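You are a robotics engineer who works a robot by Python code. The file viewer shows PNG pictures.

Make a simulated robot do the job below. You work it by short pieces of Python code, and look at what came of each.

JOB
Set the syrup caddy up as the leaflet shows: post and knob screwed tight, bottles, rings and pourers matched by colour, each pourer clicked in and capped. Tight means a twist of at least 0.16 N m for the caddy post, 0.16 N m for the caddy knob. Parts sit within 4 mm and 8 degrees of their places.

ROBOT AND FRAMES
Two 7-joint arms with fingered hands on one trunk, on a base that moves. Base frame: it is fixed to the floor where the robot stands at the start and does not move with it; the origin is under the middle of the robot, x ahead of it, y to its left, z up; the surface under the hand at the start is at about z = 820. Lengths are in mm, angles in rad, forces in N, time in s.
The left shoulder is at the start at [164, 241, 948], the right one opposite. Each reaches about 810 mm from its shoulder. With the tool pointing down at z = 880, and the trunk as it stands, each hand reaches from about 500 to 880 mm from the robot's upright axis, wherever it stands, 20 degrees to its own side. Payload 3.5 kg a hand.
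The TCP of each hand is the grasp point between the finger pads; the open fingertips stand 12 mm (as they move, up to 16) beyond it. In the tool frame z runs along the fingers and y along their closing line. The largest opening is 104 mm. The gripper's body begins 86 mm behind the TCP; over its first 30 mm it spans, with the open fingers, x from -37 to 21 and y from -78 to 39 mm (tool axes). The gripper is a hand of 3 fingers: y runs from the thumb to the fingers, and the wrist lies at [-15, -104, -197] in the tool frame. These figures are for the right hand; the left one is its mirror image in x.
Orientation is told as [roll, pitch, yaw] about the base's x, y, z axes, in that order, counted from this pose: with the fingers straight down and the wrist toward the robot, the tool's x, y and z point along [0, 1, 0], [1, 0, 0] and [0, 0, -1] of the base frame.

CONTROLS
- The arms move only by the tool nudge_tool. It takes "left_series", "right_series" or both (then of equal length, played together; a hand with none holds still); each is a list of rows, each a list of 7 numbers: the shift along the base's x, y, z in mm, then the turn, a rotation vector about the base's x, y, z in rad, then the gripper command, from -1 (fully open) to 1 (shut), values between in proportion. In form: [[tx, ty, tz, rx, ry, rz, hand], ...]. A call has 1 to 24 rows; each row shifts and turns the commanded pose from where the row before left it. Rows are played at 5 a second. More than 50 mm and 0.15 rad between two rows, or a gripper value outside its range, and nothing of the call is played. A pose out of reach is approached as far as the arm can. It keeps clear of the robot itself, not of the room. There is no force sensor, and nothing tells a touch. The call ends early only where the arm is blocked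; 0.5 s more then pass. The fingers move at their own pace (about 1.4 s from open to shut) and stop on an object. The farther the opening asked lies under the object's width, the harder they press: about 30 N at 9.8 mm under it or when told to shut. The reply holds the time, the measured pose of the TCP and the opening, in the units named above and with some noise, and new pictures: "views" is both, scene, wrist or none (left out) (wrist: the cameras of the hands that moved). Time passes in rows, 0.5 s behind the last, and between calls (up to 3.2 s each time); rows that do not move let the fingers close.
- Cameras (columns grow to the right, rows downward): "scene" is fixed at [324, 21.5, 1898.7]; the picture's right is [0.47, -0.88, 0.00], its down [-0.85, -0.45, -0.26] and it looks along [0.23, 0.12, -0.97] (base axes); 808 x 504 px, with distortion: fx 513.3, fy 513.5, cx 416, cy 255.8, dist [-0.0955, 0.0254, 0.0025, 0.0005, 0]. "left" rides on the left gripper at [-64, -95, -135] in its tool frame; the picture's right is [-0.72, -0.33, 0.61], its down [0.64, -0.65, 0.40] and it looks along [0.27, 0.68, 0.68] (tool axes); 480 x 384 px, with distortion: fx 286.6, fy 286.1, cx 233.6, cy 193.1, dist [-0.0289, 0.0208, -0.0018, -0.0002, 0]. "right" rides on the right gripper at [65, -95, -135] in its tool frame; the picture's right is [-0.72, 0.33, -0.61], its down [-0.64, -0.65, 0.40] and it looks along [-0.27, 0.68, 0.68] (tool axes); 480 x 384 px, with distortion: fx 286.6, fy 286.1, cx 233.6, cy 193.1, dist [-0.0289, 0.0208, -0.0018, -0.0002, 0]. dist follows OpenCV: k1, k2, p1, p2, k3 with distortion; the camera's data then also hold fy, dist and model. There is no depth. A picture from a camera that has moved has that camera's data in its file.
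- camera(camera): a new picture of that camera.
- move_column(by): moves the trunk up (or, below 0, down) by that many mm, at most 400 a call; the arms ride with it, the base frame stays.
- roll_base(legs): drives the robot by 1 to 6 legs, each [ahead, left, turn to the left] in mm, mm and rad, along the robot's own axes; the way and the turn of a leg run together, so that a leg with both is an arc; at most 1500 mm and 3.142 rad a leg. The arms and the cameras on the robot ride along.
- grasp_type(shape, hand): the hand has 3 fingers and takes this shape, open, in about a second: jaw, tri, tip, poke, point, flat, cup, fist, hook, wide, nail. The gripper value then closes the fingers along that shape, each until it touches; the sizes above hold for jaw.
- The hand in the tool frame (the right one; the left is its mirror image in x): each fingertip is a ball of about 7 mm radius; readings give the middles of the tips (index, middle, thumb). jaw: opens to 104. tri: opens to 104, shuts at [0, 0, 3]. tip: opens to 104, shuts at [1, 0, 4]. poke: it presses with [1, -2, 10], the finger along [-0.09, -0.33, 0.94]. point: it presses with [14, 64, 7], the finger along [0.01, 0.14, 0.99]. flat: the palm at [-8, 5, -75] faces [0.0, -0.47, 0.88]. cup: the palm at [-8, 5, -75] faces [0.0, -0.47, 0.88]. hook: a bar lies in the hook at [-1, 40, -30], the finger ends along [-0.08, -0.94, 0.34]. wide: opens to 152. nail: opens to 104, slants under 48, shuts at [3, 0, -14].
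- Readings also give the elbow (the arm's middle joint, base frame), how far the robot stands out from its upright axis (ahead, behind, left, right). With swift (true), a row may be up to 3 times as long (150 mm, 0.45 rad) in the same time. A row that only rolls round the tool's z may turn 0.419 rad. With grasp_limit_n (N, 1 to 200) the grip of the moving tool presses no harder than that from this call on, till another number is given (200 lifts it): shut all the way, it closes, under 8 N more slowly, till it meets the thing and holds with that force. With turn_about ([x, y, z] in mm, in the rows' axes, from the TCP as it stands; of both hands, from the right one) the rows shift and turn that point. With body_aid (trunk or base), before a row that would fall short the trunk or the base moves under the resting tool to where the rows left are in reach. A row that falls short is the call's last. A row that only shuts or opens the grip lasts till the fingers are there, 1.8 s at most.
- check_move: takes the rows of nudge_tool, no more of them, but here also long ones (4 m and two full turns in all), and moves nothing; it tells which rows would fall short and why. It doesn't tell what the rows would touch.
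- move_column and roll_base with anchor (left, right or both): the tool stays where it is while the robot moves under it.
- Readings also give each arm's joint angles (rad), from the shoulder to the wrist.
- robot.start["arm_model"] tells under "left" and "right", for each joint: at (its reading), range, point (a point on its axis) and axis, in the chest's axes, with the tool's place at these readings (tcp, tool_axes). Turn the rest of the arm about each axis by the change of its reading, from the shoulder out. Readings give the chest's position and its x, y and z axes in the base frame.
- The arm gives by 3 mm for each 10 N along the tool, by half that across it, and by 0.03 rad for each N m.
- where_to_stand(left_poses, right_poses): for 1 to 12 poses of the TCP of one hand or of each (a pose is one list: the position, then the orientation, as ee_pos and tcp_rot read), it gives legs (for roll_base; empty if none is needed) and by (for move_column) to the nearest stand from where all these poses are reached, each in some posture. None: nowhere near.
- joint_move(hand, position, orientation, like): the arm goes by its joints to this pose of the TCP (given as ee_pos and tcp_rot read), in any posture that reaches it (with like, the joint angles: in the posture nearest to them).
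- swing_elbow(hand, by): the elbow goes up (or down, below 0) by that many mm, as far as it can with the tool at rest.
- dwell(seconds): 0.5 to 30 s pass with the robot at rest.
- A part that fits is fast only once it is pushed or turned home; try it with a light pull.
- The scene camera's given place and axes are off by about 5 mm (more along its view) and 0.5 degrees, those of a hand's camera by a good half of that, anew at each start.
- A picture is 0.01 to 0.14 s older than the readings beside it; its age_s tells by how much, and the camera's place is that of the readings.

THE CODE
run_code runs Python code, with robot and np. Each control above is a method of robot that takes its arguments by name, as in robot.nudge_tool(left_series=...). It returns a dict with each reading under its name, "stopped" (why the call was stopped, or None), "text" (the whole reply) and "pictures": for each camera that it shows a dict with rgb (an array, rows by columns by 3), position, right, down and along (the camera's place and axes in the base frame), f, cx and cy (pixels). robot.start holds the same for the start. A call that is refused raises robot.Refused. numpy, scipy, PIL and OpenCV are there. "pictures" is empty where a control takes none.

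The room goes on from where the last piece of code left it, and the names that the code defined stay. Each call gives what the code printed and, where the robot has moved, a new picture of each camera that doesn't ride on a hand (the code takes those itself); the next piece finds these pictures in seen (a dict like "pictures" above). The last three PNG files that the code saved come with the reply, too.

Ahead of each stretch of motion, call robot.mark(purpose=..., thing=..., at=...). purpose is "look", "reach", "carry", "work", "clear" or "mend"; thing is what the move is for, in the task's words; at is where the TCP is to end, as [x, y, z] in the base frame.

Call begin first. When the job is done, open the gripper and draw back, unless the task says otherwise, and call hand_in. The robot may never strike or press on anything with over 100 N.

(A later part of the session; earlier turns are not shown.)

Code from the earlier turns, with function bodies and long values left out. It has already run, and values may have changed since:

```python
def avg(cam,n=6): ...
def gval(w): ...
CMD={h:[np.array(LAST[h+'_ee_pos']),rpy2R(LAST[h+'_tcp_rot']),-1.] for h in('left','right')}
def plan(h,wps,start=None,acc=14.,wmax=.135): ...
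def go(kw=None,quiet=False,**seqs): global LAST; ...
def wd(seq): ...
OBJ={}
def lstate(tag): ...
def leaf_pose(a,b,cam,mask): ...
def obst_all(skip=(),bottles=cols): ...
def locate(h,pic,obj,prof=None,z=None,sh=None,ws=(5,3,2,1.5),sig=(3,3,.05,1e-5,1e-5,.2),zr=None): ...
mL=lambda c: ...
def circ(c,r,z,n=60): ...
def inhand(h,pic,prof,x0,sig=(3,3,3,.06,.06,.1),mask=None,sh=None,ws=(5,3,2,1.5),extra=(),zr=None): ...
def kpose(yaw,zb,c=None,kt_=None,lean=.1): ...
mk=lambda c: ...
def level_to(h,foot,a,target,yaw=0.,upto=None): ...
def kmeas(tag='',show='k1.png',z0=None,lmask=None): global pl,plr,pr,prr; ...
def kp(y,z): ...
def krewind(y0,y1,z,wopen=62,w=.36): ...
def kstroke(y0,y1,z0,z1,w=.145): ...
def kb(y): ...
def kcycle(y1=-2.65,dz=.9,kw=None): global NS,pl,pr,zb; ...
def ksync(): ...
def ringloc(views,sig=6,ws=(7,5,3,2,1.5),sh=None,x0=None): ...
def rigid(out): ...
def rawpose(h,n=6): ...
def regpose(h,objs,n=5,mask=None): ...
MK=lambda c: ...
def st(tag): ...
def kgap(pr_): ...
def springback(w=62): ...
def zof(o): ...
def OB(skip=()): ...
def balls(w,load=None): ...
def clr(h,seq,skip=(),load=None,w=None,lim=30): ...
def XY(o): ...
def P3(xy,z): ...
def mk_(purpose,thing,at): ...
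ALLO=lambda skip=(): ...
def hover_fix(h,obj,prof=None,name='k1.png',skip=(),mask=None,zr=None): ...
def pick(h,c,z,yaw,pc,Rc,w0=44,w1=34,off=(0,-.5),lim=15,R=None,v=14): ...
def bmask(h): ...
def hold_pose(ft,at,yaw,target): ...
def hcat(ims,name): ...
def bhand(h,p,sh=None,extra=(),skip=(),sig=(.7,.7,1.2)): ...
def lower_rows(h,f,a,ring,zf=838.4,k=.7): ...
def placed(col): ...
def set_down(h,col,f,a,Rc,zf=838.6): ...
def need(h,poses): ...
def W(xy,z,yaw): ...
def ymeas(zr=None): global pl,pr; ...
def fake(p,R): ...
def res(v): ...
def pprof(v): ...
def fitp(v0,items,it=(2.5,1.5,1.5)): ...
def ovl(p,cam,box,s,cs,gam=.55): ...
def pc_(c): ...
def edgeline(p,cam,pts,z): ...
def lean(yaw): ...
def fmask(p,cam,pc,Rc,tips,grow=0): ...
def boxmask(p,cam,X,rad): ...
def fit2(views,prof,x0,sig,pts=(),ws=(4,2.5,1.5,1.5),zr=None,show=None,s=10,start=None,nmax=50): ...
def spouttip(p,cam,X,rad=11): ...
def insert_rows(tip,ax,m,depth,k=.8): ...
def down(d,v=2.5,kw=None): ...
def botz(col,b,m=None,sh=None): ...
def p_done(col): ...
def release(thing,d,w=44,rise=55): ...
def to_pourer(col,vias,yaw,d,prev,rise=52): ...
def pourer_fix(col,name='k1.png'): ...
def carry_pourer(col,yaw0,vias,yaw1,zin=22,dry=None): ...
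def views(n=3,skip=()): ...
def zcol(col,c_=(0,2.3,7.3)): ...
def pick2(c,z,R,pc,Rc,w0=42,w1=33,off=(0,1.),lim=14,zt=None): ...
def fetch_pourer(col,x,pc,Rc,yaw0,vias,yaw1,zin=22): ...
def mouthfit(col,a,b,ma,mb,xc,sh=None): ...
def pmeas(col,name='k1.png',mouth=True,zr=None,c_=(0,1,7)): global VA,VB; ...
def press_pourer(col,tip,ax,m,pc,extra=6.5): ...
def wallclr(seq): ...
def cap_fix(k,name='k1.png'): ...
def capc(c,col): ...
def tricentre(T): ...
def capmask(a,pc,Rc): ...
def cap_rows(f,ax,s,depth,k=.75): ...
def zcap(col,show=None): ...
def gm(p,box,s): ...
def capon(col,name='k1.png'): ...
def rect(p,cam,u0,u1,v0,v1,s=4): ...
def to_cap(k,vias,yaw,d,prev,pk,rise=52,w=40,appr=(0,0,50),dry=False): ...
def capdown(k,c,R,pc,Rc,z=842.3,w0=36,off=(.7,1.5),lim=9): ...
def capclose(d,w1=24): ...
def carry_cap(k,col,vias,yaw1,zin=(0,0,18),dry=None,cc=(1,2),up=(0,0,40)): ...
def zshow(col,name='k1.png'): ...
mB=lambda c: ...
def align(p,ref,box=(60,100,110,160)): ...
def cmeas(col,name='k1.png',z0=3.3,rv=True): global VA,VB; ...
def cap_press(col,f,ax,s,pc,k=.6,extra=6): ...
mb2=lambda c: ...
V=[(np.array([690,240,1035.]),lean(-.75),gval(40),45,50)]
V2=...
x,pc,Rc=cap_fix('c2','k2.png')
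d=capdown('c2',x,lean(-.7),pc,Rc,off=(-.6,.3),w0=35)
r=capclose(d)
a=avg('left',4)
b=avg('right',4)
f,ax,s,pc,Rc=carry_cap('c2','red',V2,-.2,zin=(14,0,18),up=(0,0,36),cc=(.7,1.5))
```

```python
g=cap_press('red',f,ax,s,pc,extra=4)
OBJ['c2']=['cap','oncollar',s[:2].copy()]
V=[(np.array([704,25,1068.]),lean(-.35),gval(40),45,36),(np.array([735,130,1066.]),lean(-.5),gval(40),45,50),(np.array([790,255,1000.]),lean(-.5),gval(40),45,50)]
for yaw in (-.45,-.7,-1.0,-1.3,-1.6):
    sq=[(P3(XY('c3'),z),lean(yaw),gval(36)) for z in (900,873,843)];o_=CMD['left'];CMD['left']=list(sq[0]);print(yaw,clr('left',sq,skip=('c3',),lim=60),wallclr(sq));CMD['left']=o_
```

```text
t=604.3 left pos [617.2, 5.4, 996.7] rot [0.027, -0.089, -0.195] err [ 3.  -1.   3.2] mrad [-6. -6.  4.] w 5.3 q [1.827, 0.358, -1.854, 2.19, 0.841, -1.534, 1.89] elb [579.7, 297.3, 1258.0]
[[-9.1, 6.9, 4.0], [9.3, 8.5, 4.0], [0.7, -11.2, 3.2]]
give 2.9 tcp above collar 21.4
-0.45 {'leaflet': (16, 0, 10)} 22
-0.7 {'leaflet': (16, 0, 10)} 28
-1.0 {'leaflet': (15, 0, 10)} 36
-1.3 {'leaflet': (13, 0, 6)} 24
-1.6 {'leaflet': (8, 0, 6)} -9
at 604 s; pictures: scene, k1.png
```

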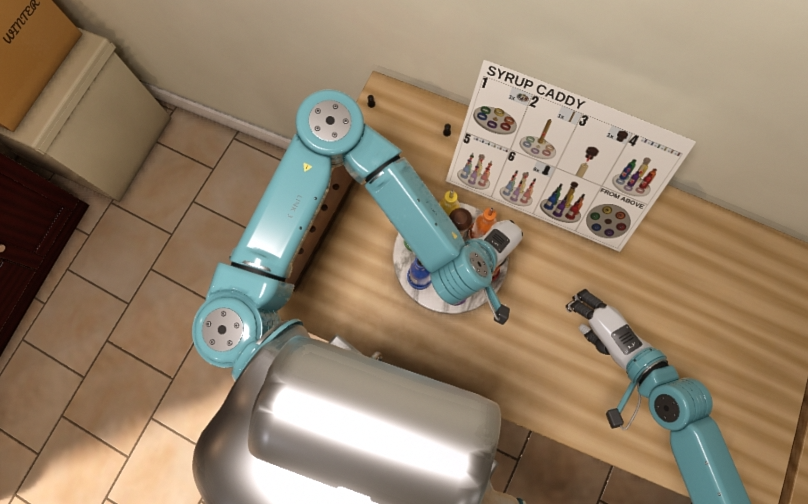

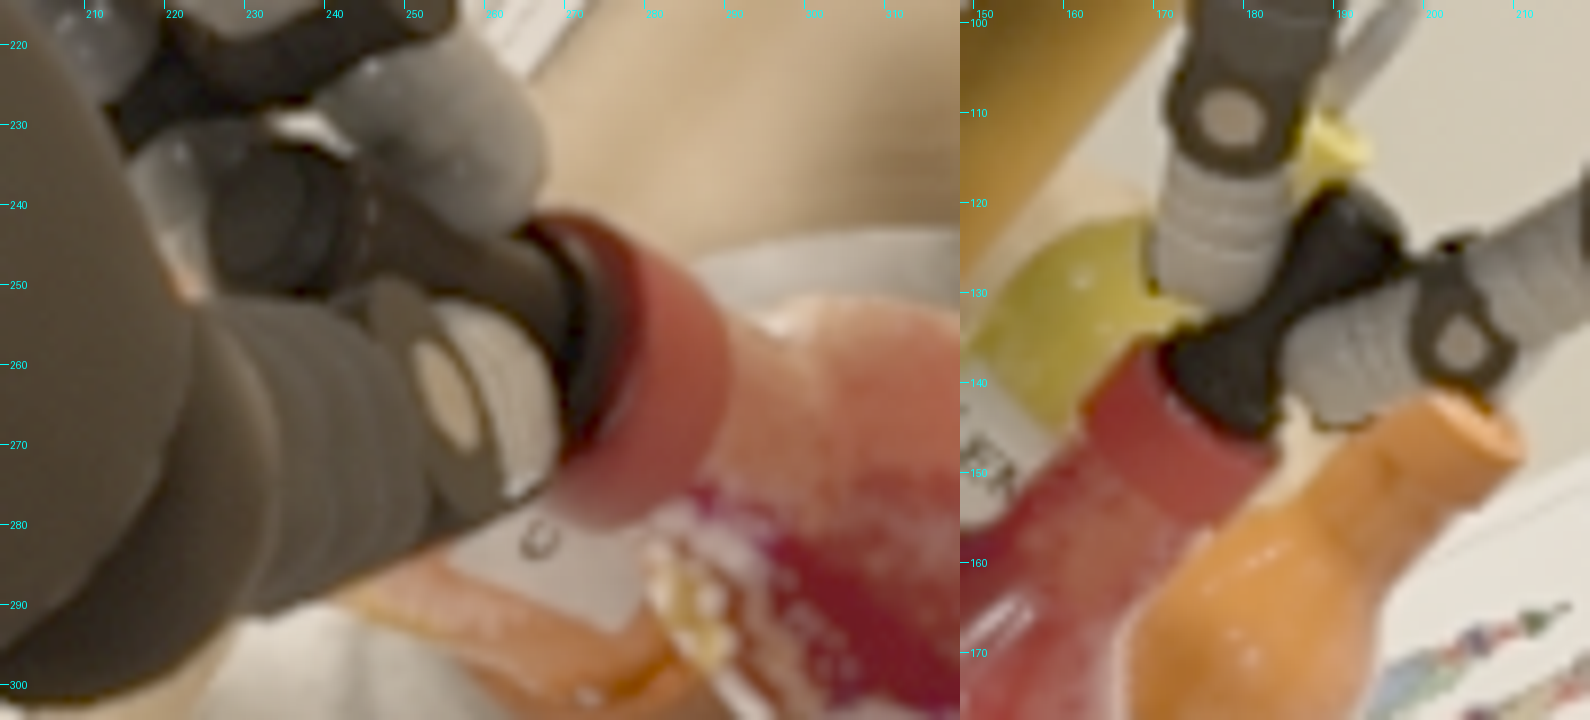

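```python
V=[(np.array([704,25,1068.]),lean(-.35),gval(40),45,36),(np.array([735,130,1066.]),lean(-.5),gval(40),45,50),(np.array([785,265,1010.]),lean(-.65),gval(40),45,50)]
try:to_cap('c3',V,-.7,-2.8,'red','c2',rise=56,appr=(-18,20,42),dry=True)
except AssertionError:print('no')
for y1 in (-1.6,-1.85,-2.05):
    V3=[(np.array([800,268,950.]),lean(-1.0),1,42,50),(np.array([722,170,1056.]),lean(y1+.25),1,42,50)]
    try:carry_cap('c3','orange',V3,y1,zin=(5,14,18),dry=[P3(XY('c3'),842.3),lean(-.7),1.],up=(-5,6,32),cc=(0,.7))
    except AssertionError:print('no')
    sq=[(P3(XY('B_orange'),z),lean(y1),gval(40)) for z in (1050,1020,996)];o_=CMD['left'];CMD['left']=list(sq[0]);print('   ',y1,clr('left',sq,lim=40));CMD['left']=o_
```

```text
17 {'knob': (24, 0, 10), 'B_red_n': (26, 0, 0), 'P_red': (15, 0, 0), 'P_red_s': (11, 0, 0), 'P_purple_s': (27, 0, 9), 'c2': (8, 0, 0), 'c5': (25, 0, 9), 'leaflet': (20, 12, 5), 'c3': (19, 16, 7)} 313 wall 27 every row is in reach
15 {'post': (13, 0, 15), 'knob': (2, 0, 15), 'B_yellow': (17, 0, 9), 'B_yellow_n': (5, 0, 9), 'P_yellow': (4, 0, 9), 'P_yellow_s': (3, 0, 11), 'leaflet': (19, 3, 6), 'P_orange_s': (-1, 14, 17), 'P_orange': (22, 14, 17)} 423 wall 34 every row is in reach
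no
    -1.6 {'knob': (24, 2, 11), 'P_orange_s': (14, 2, 7), 'P_orange': (14, 2, 7), 'post': (38, 2, 9), 'B_orange_n': (24, 2, 7), 'P_yellow_s': (29, 2, 9), 'P_yellow': (39, 2, 7), 'c2': (39, 2, 4)}
16 {'post': (13, 0, 15), 'knob': (2, 0, 15), 'B_yellow': (17, 0, 9), 'B_yellow_n': (5, 0, 9), 'P_yellow': (4, 0, 9), 'P_yellow_s': (3, 0, 11), 'leaflet': (19, 3, 6), 'P_orange_s': (-1, 15, 17), 'P_orange': (22, 15, 17)} 451 wall 34 every row is in reach
no
    -1.85 {'P_orange_s': (14, 2, 7), 'knob': (33, 2, 10), 'P_orange': (14, 2, 7), 'P_red_s': (35, 2, 4), 'B_orange_n': (24, 2, 7), 'c2': (32, 2, 4), 'P_red': (38, 2, 3), 'P_yellow_s': (32, 2, 9)}
17 {'post': (13, 0, 15), 'knob': (2, 0, 15), 'B_yellow': (18, 0, 9), 'B_yellow_n': (5, 0, 9), 'P_yellow': (3, 0, 9), 'P_yellow_s': (3, 0, 11), 'leaflet': (20, 3, 6), 'P_orange_s': (-1, 16, 17), 'P_orange': (22, 16, 17)} 473 wall 34 every row is in reach
no
    -2.05 {'P_orange_s': (14, 2, 7), 'P_orange': (14, 2, 7), 'c2': (28, 2, 4), 'knob': (33, 2, 10), 'P_red_s': (31, 2, 4), 'B_orange_n': (24, 2, 7), 'P_red': (36, 2, 3), 'P_yellow_s': (36, 2, 9)}
at 604 s; pictures: scene
```

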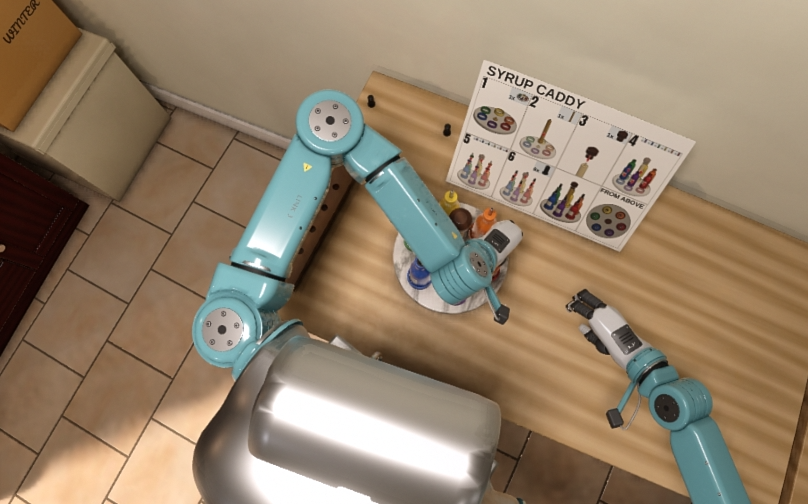

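```python
r=to_cap('c3',V,-.7,-2.8,'red','c2',rise=56,appr=(-18,20,42))
x,pc,Rc=cap_fix('c3','k1.png')
b=avg('right',4);gm(b,(60,0,240,180),5.5).save('k2.png')
```

```text
17 {'knob': (24, 0, 10), 'B_red_n': (26, 0, 0), 'P_red': (15, 0, 0), 'P_red_s': (11, 0, 0), 'P_purple_s': (27, 0, 9), 'c2': (8, 0, 0), 'c5': (25, 0, 9), 'leaflet': (20, 12, 5), 'c3': (19, 16, 7)} 313 wall 27 every row is in reach
t=609.7 left pos [882.0, 234.5, 872.4] rot [0.038, -0.043, -0.699] err [ 3.7 -1.2 -0.6] mrad [-3. -1.  1.] w 40.6 q [1.424, 0.693, -1.665, 0.935, 1.831, -0.583, -0.466] elb [549.5, 394.3, 1155.9]
c3 [878.18 236.32 820.09] shift [-0.14  0.61] [100] 0.14 | tcp-cmd [ 2.85 -0.45 -0.88]
at 610 s; pictures: scene, k1.png, k2.png
```

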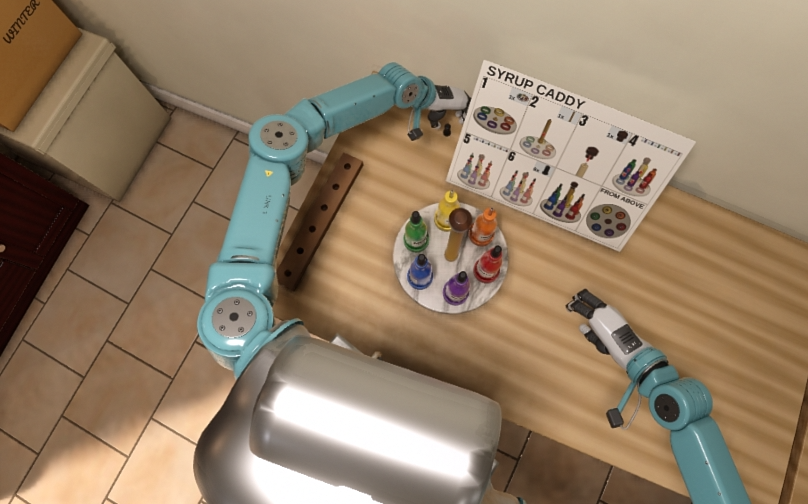

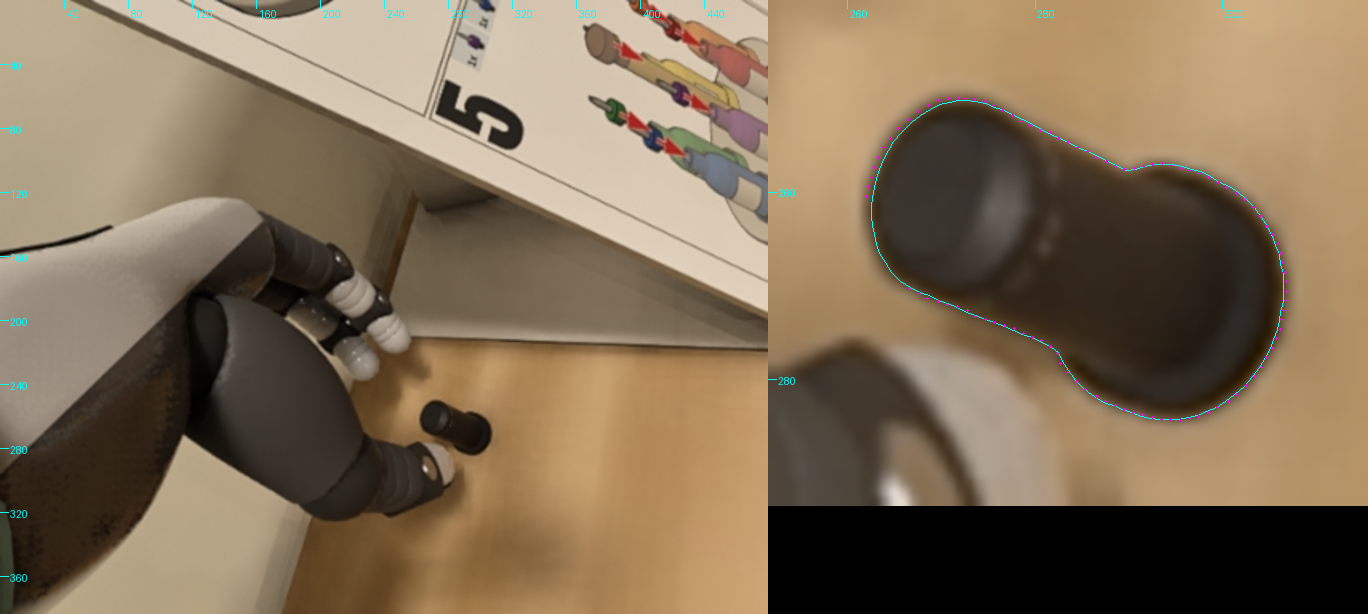

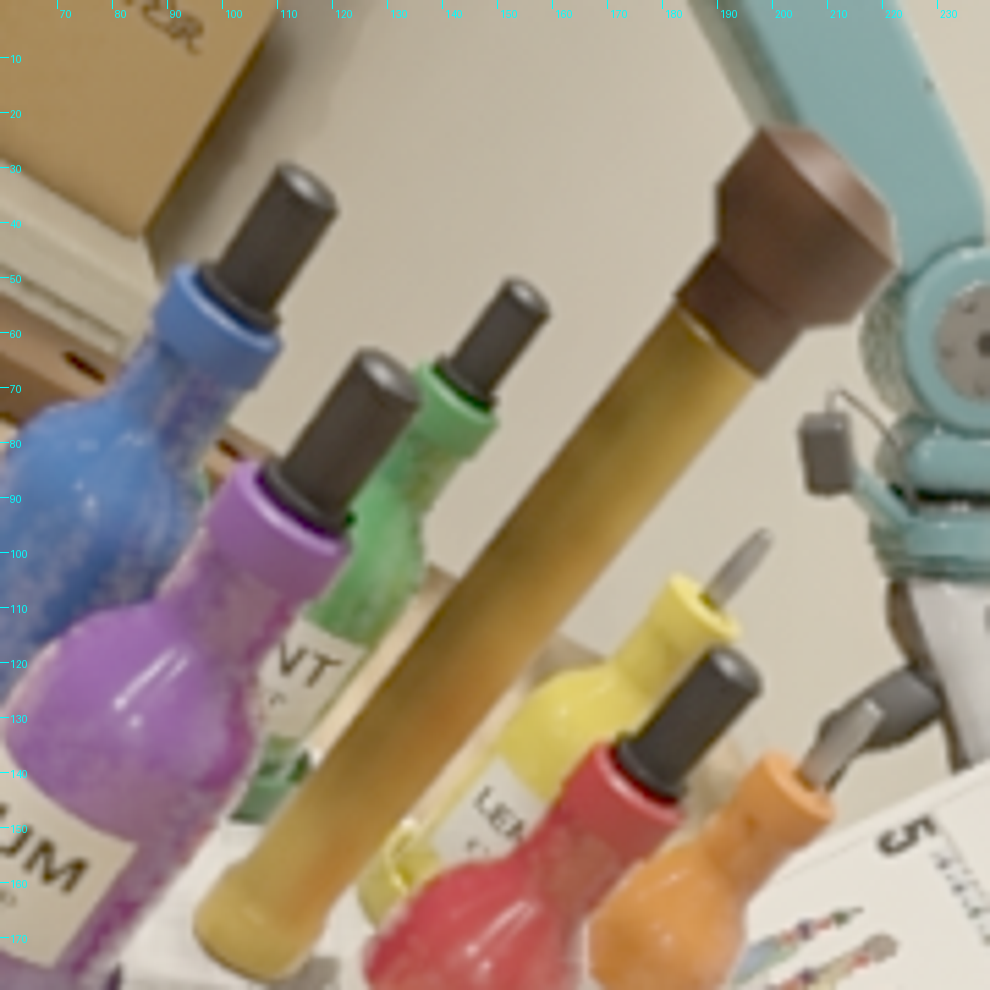

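```python
d=capdown('c3',x,lean(-.7),pc,Rc,off=(-.6,.3),w0=35)
assert np.abs(d).max()<4.5
r=capclose(d)
a=avg('left',4);gm(a,(205,205,305,300),7).save('k2.png')
V3=[(np.array([800,272,950.]),lean(-1.0),1,42,50),(np.array([722,170,1056.]),lean(-1.55),1,42,50)]
carry_cap('c3','orange',V3,-1.8,zin=(5,14,18),dry=list(CMD['left']),up=(-5,6,32),cc=(0,.7))
```

```text
t=611.0 left pos [879.4, 237.6, 842.9] rot [0.038, -0.043, -0.699] err [1.1 0.6 0.6] mrad [-3. -1.  1.] w 31.7 q [1.349, 0.665, -1.625, 0.874, 1.852, -0.552, -0.538] elb [544.9, 389.2, 1138.6]
c3 [877.26 236.76 820.05] shift [-0.92  0.44] [56] 0.12 | tcp-cmd [-1.1   0.55  0.08]
cap in tool [-0.69  0.37  2.99] z 842.3873067732894 [[-7.6, 23.2, 4.0], [9.5, 23.5, 3.1], [0.1, -21.2, 3.8]]
trim [-0.01 -0.12 -0.09]
t=613.3 left pos [879.4, 237.6, 843.3] rot [0.04, -0.043, -0.699] err [1.1 0.6 1. ] mrad [-2. -2.  1.] w 8.4 q [1.351, 0.665, -1.627, 0.874, 1.85, -0.553, -0.536] elb [545.1, 383.7, 1136.9]
[[-8.9, 10.0, 3.9], [9.5, 9.5, 3.5], [0.3, -10.8, 2.2]] (array([0.08, 1.54]), np.float64(12.337907325738872))
15 {'leaflet': (22, 3, 6), 'P_orange_s': (-1, 14, 17), 'P_orange': (22, 14, 17)} 446 wall 33 every row is in reach
at 613 s; pictures: scene, k1.png, k2.png
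```

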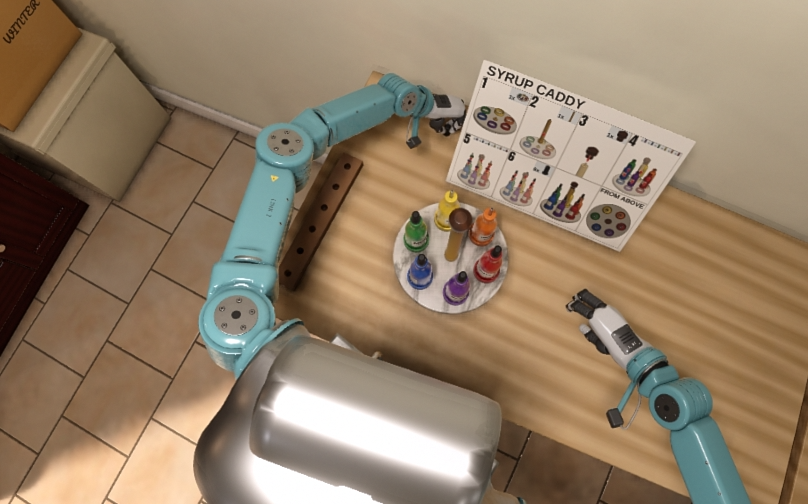

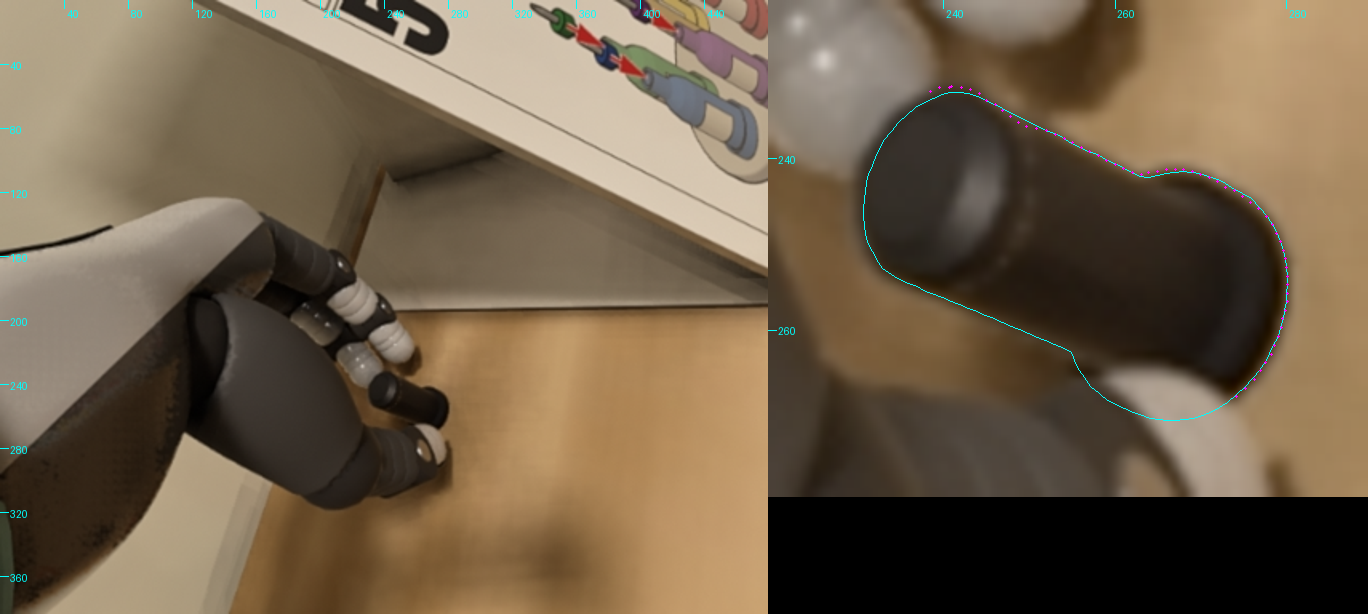

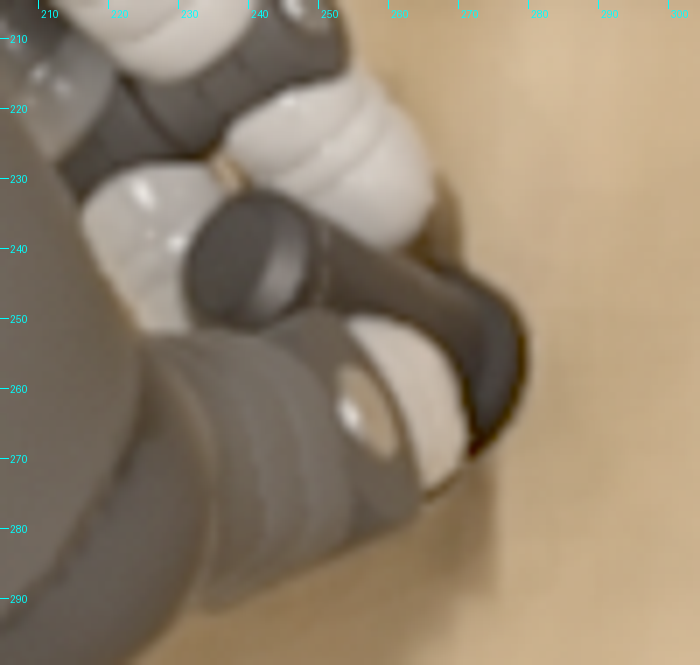

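```python
f,ax,s,pc,Rc=carry_cap('c3','orange',V3,-1.8,zin=(5,14,18),up=(-5,6,32),cc=(.5,1.8))
```

```text
15 {'leaflet': (22, 3, 6), 'P_orange_s': (-1, 14, 17), 'P_orange': (22, 14, 17)} 445 wall 33 every row is in reach
t=616.7 left pos [684.5, 54.5, 1034.4] rot [0.042, -0.041, -1.801] err [-0.3  0.5  0.7] mrad [-1. -2. -1.] w 7.5 q [1.691, 0.696, -1.555, 1.599, 2.047, -1.07, -0.862] elb [556.1, 396.3, 1223.0]
[[-9.3, 9.0, 3.8], [9.6, 7.8, 3.6], [0.3, -10.8, 2.2]] (array([-0.31,  1.13]), np.float64(11.94643184083895))
cap foot [ 683.99   54.79 1010.14] tilt [ -53.95 -108.21] [59, 24] 0.15 | tool [0.18 1.65 5.12] [ 0.01  0.16 -0.99] tcp-cmd [-1.78  0.7   0.3 ] pc [ 683.     54.65 1034.03]
spout tip [ 684.36   51.18 1002.48] [-0.56 -0.79  0.58] [45, 47] 0.13 cap-spout [-0.37  3.61  7.66]
at 617 s; pictures: scene, k1.png
```

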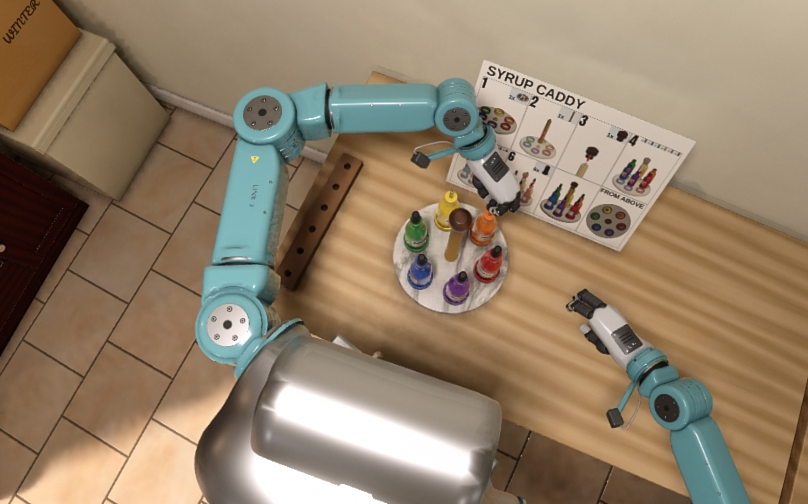

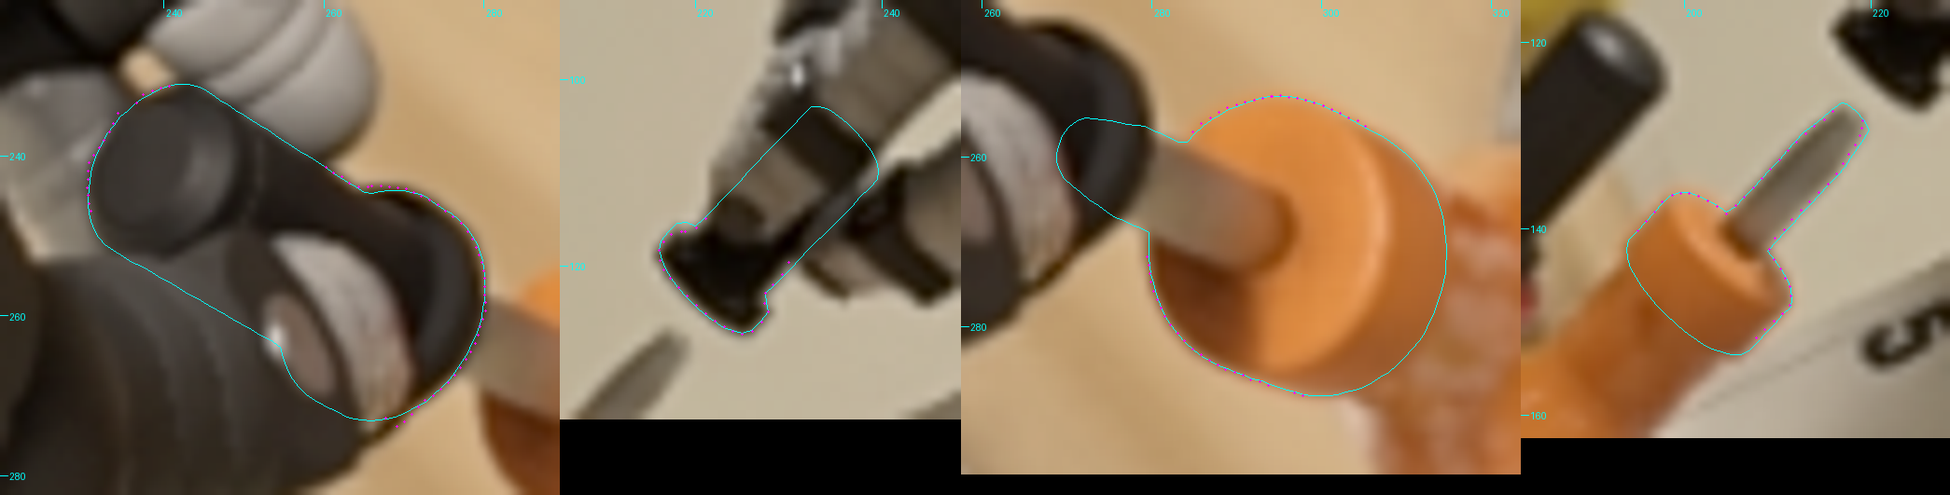

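```python
mk_('work','cap',P3(s[:2],997))
p1,R1=level_to('left',f,ax*.8+np.array([0,0,.2]),s+[0,0,3.0])
r=go(left=plan('left',[(p1,R1,1,6,0)],acc=5))
f,ax,s,pc,Rc=cmeas('orange',z0=4.5)
```

```text
t=618.4 left pos [686.6, 52.1, 1030.1] rot [0.015, -0.135, -1.8] err [ 0.4 -0.3  1.1] mrad [-0.  3. -2.] w 7.5 q [1.627, 0.71, -1.508, 1.559, 2.121, -1.061, -0.942] elb [555.3, 397.3, 1208.8]
cap foot [ 684.25   52.08 1006.57] tilt [ 51.31 -34.45] [57, 24] 0.18 | tool [0.2  0.71 4.36] [ 0.07  0.15 -0.99] tcp-cmd [-0.91  0.36  0.76] pc [ 685.25   52.73 1029.76]
spout tip [ 684.73   51.75 1002.36] [-0.28 -0.21  0.46] [49, 43] 0.13 cap-spout [-0.48  0.33  4.21]
at 618 s; pictures: scene, k1.png
```

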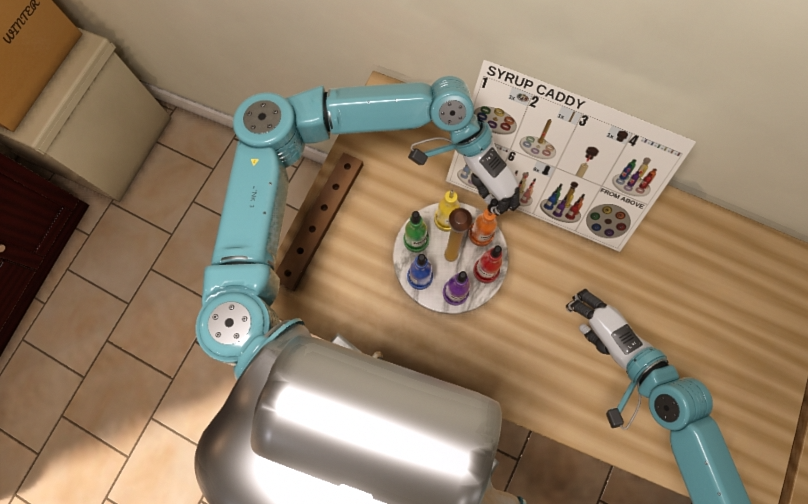

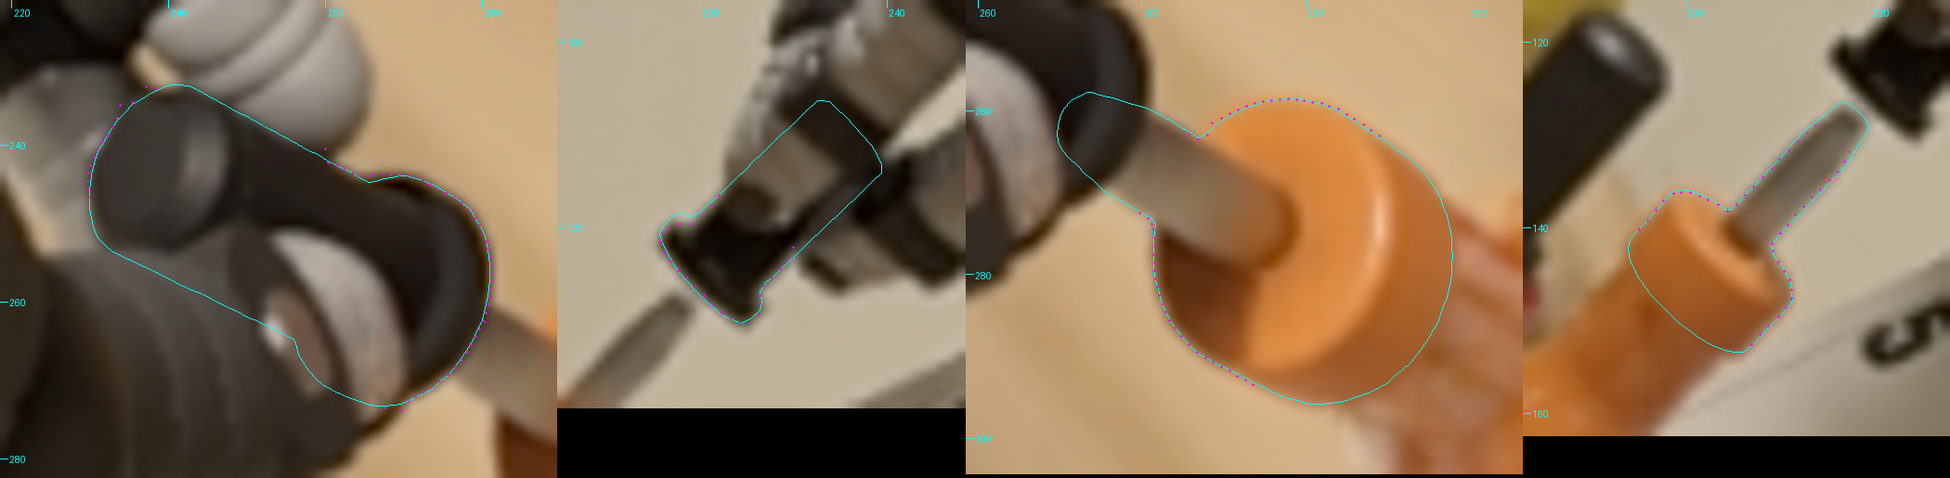

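```python
g=cap_press('orange',f,ax,s,pc,k=.3,extra=4)
OBJ['c3']=['cap','oncollar',s[:2].copy()]
V=[(np.array([715,170,1058.]),lean(-1.55),gval(40),45,50),(np.array([800,340,1010.]),lean(-1.2),gval(40),45,60)]
try:to_cap('c1',V,-1.05,-3,'orange','c3',rise=54,appr=(-10,-14,46),dry=True)
except AssertionError:print('no')
V1=[(np.array([790,320,970.]),lean(-1.05),1,42,60),(np.array([705,185,1052.]),lean(-1.05),1,42,40)]
o_=CMD['left'];CMD['left']=[P3(XY('c1'),842.3),lean(-1.05),1.]
try:carry_cap('c1','yellow',V1,-1.05,zin=(5,12,16),dry=list(CMD['left']),up=(0,0,34),cc=(0,.7))
except AssertionError:print('no')
CMD['left']=o_
```

```text
t=620.7 left pos [685.4, 51.0, 998.3] rot [0.038, -0.147, -1.798] err [-0.9 -1.3  4.8] mrad [-7. -1.  3.] w 7.4 q [1.571, 0.716, -1.538, 1.564, 2.101, -0.986, -0.998] elb [551.3, 397.9, 1192.1]
[[-9.6, 8.5, 4.6], [8.5, 8.2, 1.8], [-0.6, -12.1, 1.4]]
give 3.8 tcp above collar 23.0
16 {'B_orange_n': (24, 0, 7), 'P_orange': (14, 0, 7), 'P_orange_s': (15, 0, 7), 'P_yellow_s': (27, 0, 9), 'c3': (11, 0, 7), 'c1': (19, 15, 7)} 440 wall 34 left hand would fall short: row 14, 15, 16, 17 (row 14: the arm is stretched; short by 25.0 mm and 0.017 rad; the last pose is in reach with the trunk moved by -200.0 mm; with body_aid the robot looks for a place from which the rows are in reach)
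no
15 {'P_yellow_s': (-1, 14, 17), 'P_yellow': (22, 14, 17)} 351 wall 34 every row is in reach
at 621 s; pictures: scene, k1.png
```

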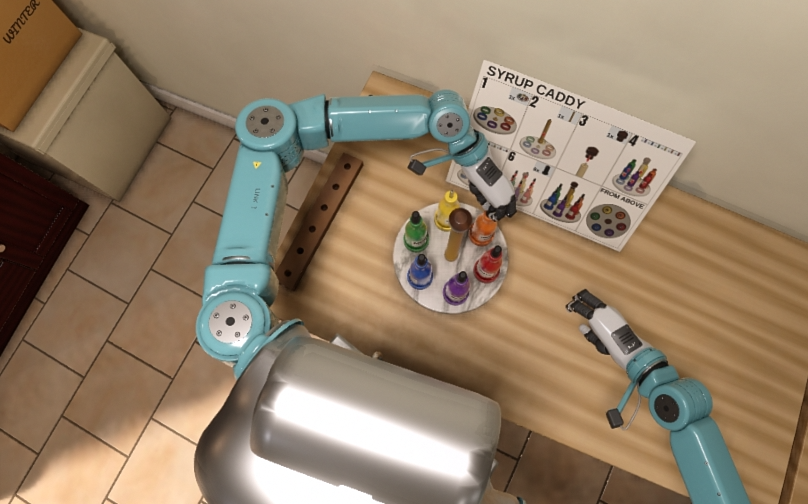

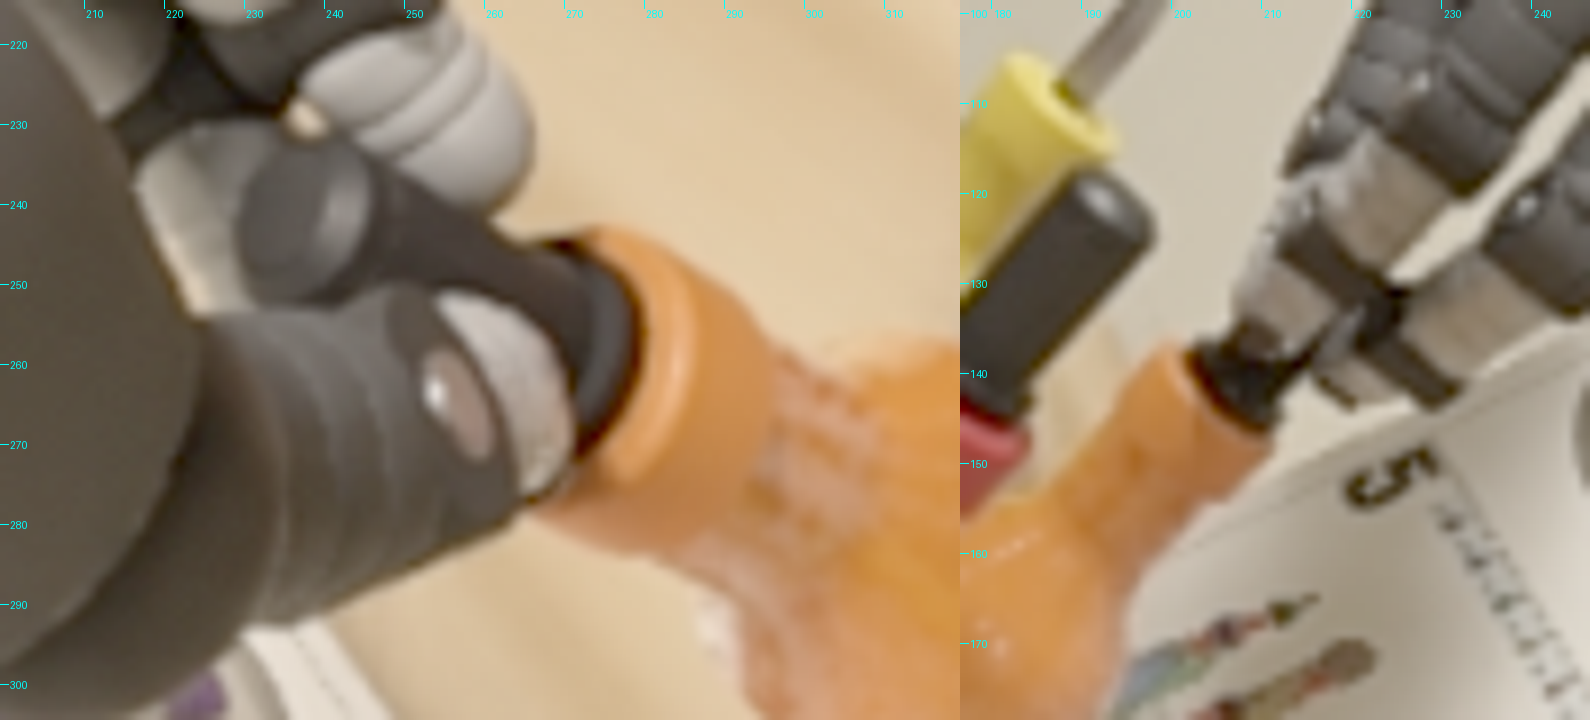

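```python
for yaw in (-.7,-.5,-.3,-.1,.1):
    V=[(np.array([715,170,1058.]),lean(-1.45),gval(40),45,50),(np.array([795,335,1010.]),lean((yaw-1.45)/2+.15),gval(40),45,60)]
    print(yaw,wd([(P3(XY('c1'),842),lean(yaw),0)]),end=' ')
    try:to_cap('c1',V,yaw,-3,'orange','c3',rise=54,appr=(-14,-14,46),dry=True)
    except AssertionError:print('no')
print(wd([(P3(XY('c3'),842),lean(-.7),0)]))
```

```text
-0.7 [586] 16 {'B_orange_n': (24, 0, 7), 'P_orange': (14, 0, 7), 'P_orange_s': (15, 0, 7), 'P_yellow_s': (27, 0, 9), 'c3': (11, 0, 7), 'c1': (19, 15, 7)} 432 wall 25 every row is in reach
-0.5 [567] 16 {'B_orange_n': (24, 0, 7), 'P_orange': (14, 0, 7), 'P_orange_s': (15, 0, 7), 'P_yellow_s': (27, 0, 9), 'c3': (11, 0, 7), 'c1': (19, 15, 7)} 431 wall 20 every row is in reach
-0.3 [551] 17 {'B_orange_n': (24, 0, 7), 'P_orange': (14, 0, 7), 'P_orange_s': (15, 0, 7), 'P_yellow_s': (27, 0, 9), 'c3': (11, 0, 7), 'c1': (19, 16, 7)} 429 wall 17 every row is in reach
-0.1 [538] 19 {'B_orange_n': (24, 0, 7), 'P_orange': (14, 0, 7), 'P_orange_s': (15, 0, 7), 'P_yellow_s': (27, 0, 9), 'c3': (11, 0, 7), 'c1': (19, 18, 7)} 428 wall 16 every row is in reach
0.1 [529] 20 {'B_orange_n': (24, 0, 7), 'P_orange': (14, 0, 7), 'P_orange_s': (15, 0, 7), 'P_yellow_s': (27, 0, 9), 'c3': (11, 0, 7), 'c1': (19, 19, 7)} 426 wall 17 every row is in reach
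[398]
at 621 s; pictures: scene
```

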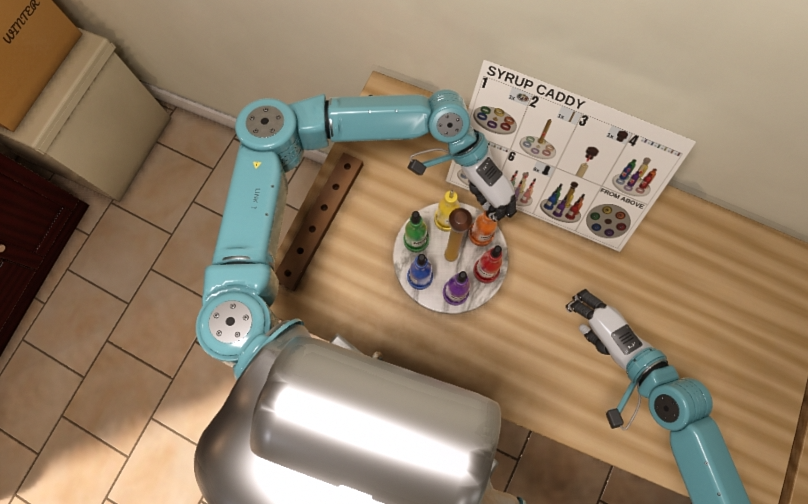

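```python
yaw=-.52
V=[(np.array([715,170,1058.]),lean(-1.45),gval(40),45,50),(np.array([795,335,1010.]),lean(-.83),gval(40),45,60)]
r=to_cap('c1',V,yaw,-3,'orange','c3',rise=54,appr=(-14,-14,46))
x,pc,Rc=cap_fix('c1','k1.png')
```

```text
16 {'B_orange_n': (24, 0, 7), 'P_orange': (14, 0, 7), 'P_orange_s': (15, 0, 7), 'P_yellow_s': (27, 0, 9), 'c3': (11, 0, 7), 'c1': (19, 15, 7)} 431 wall 21 every row is in reach
t=626.0 left pos [860.4, 431.1, 874.6] rot [0.042, -0.042, -0.522] err [0.4 0.8 1.6] mrad [ 1. -3. -2.] w 39.7 q [1.347, 0.969, -1.56, 0.81, 2.103, -0.672, -0.831] elb [504.5, 465.2, 1155.0]
c1 [859.75 430.67 820.08] shift [-0.22  0.37] [86] 0.15 | tcp-cmd [-1.75  0.68  0.99]
at 626 s; pictures: scene, k1.png
```

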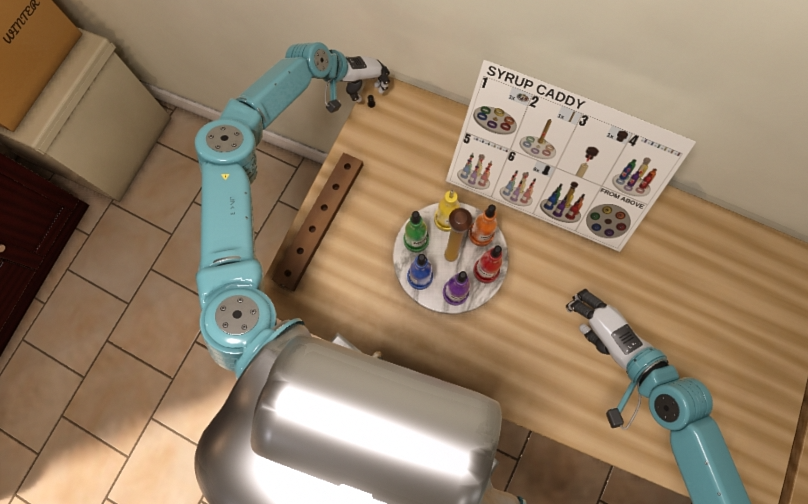

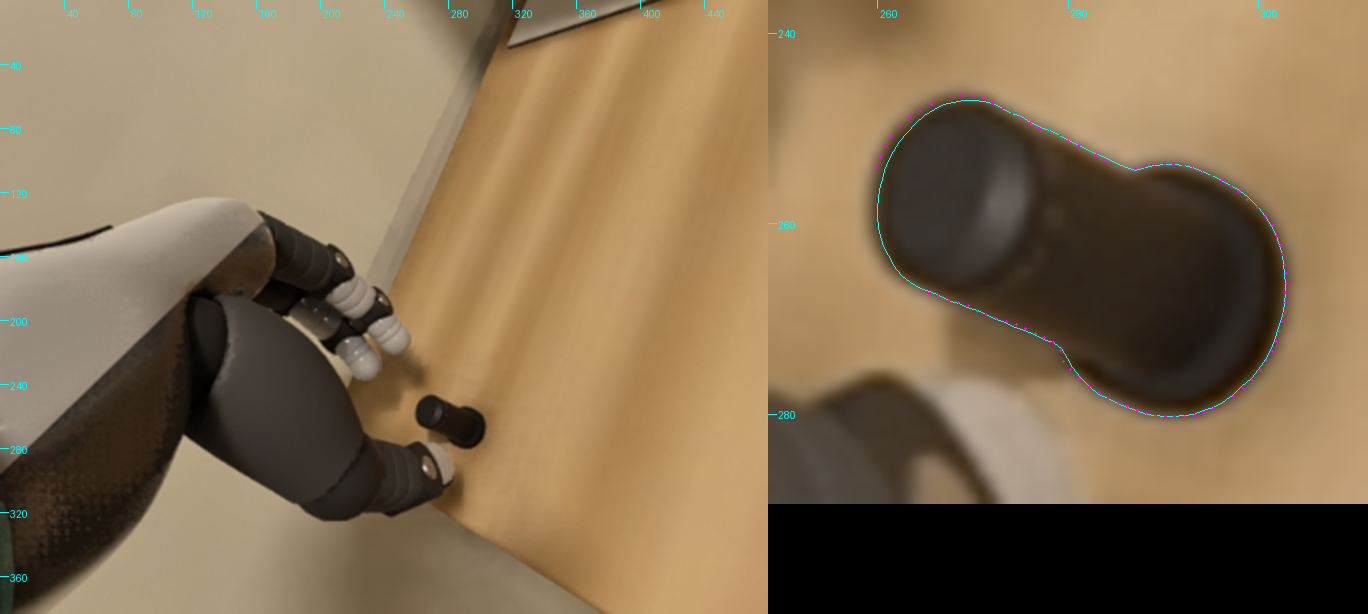

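```python
d=capdown('c1',x,lean(-.52),pc,Rc,off=(-.6,.3),w0=35)
assert np.abs(d).max()<4.5
r=capclose(d)
a=avg('left',4);gm(a,(205,205,305,300),7).save('k2.png')
V1=[(np.array([790,320,970.]),lean(-.7),1,42,60),(np.array([705,185,1052.]),lean(-.95),1,42,40)]
carry_cap('c1','yellow',V1,-1.0,zin=(5,12,16),dry=list(CMD['left']),up=(-3,-3,34),cc=(0,.7))
```

```text
t=627.2 left pos [860.8, 430.7, 842.5] rot [0.042, -0.042, -0.52] err [ 1.  -0.6  0.2] mrad [ 1. -3.  0.] w 33.9 q [1.258, 0.887, -1.489, 0.667, 2.159, -0.668, -0.951] elb [510.8, 445.7, 1132.2]
c1 [860.26 431.42 820.04] shift [0.51 0.75] [58] 0.08 | tcp-cmd [ 1.14  0.51 -0.72]
cap in tool [-0.82 -0.48  2.95] z 841.5946537566324 [[-9.3, 23.3, 4.0], [7.9, 22.7, 3.3], [-0.1, -23.8, 2.4]]
trim [-0.79  0.2   0.71]
t=629.2 left pos [860.6, 430.6, 842.5] rot [0.041, -0.04, -0.518] err [ 1.6 -0.7 -0.5] mrad [ 1. -0.  2.] w 6.0 q [1.26, 0.897, -1.494, 0.686, 2.152, -0.663, -0.939] elb [507.7, 449.3, 1137.3]
[[-8.5, 6.8, 4.1], [9.0, 13.5, 4.7], [-0.3, -7.9, 1.6]] (array([2.81, 3.47]), np.float64(11.787357375045724))
15 {'P_yellow_s': (-1, 14, 17), 'P_yellow': (22, 14, 17)} 346 wall 29 every row is in reach
at 629 s; pictures: scene, k1.png, k2.png
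```

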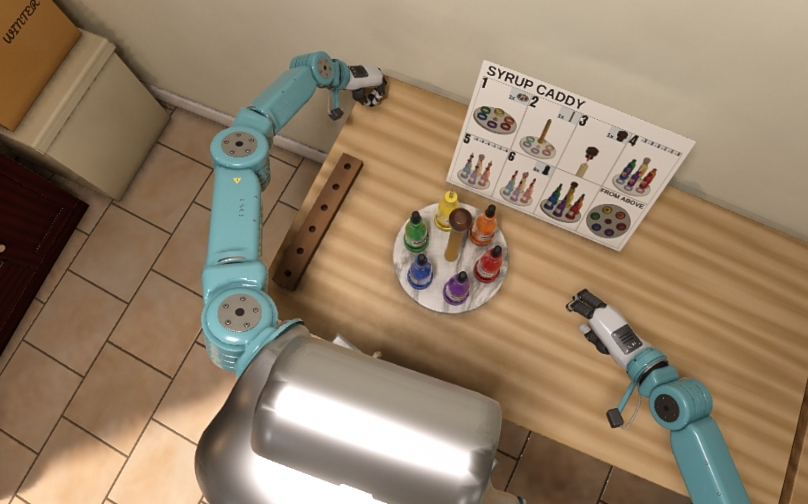

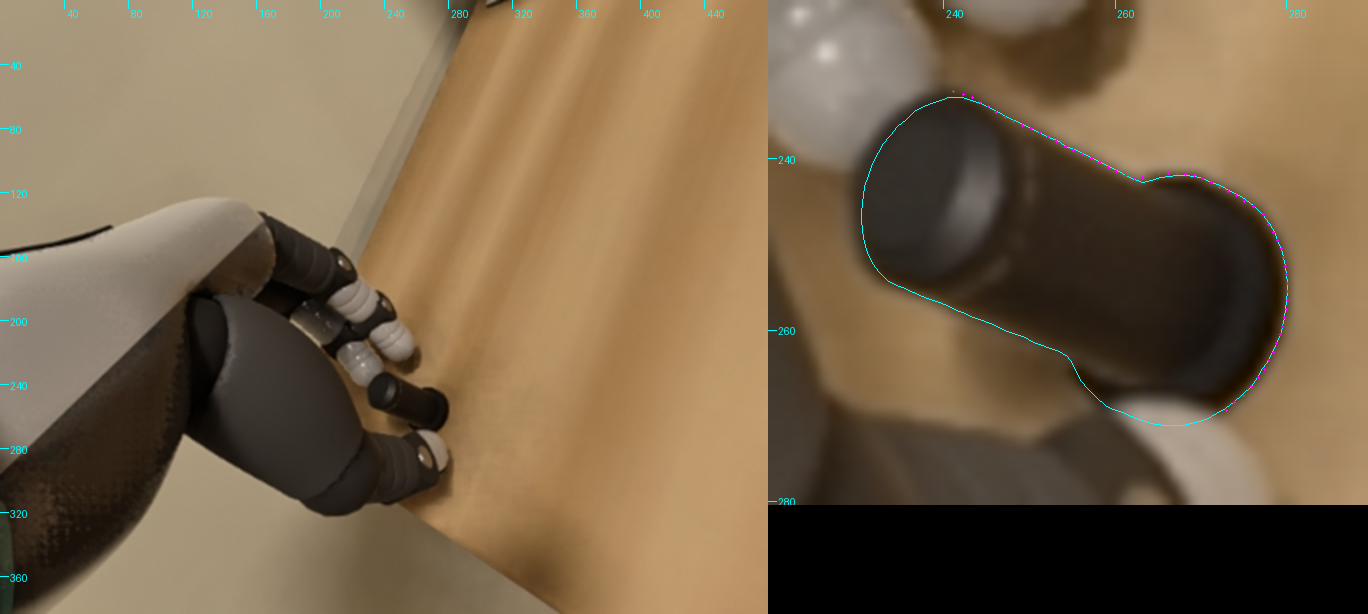

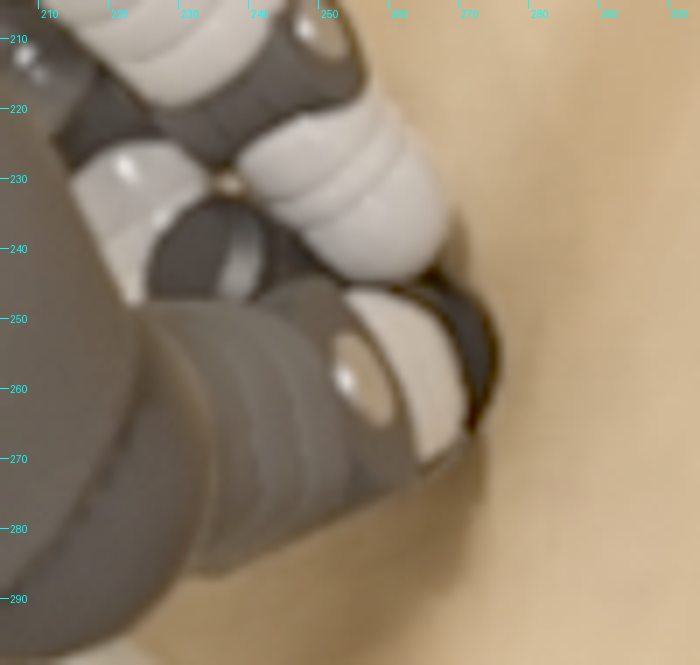

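```python
f,ax,s,pc,Rc=carry_cap('c1','yellow',V1,-1.0,zin=(5,12,16),up=(-3,-3,34),cc=(3,3))
```

```text
15 {'P_yellow_s': (-1, 14, 17), 'P_yellow': (22, 14, 17)} 342 wall 29 every row is in reach
t=632.5 left pos [677.9, 134.8, 1032.5] rot [0.035, -0.041, -0.997] err [ 1.3 -0.4 -1.1] mrad [-4.  4.  3.] w 5.2 q [1.808, 1.052, -1.698, 2.084, 1.414, -0.86, 0.26] elb [494.4, 479.3, 1239.5]
[[-7.8, 5.6, 4.3], [9.0, 11.8, 4.0], [0.2, -9.2, 2.4]] (array([3.1 , 1.93]), np.float64(11.500406988111267))
cap foot [ 680.13  134.51 1009.65] tilt [ 86.82 -62.87] [46, 21] 0.22 | tool [3.94 3.26 4.83] [ 0.07  0.14 -0.99] tcp-cmd [-0.12 -1.2  -0.5 ] pc [ 676.44  133.98 1033.08]
spout tip [ 680.42  133.22 1003.09] [-0.46 -1.07  0.87] [50, 42] 0.19 cap-spout [-0.29  1.29  6.55]
at 633 s; pictures: scene, k1.png
```

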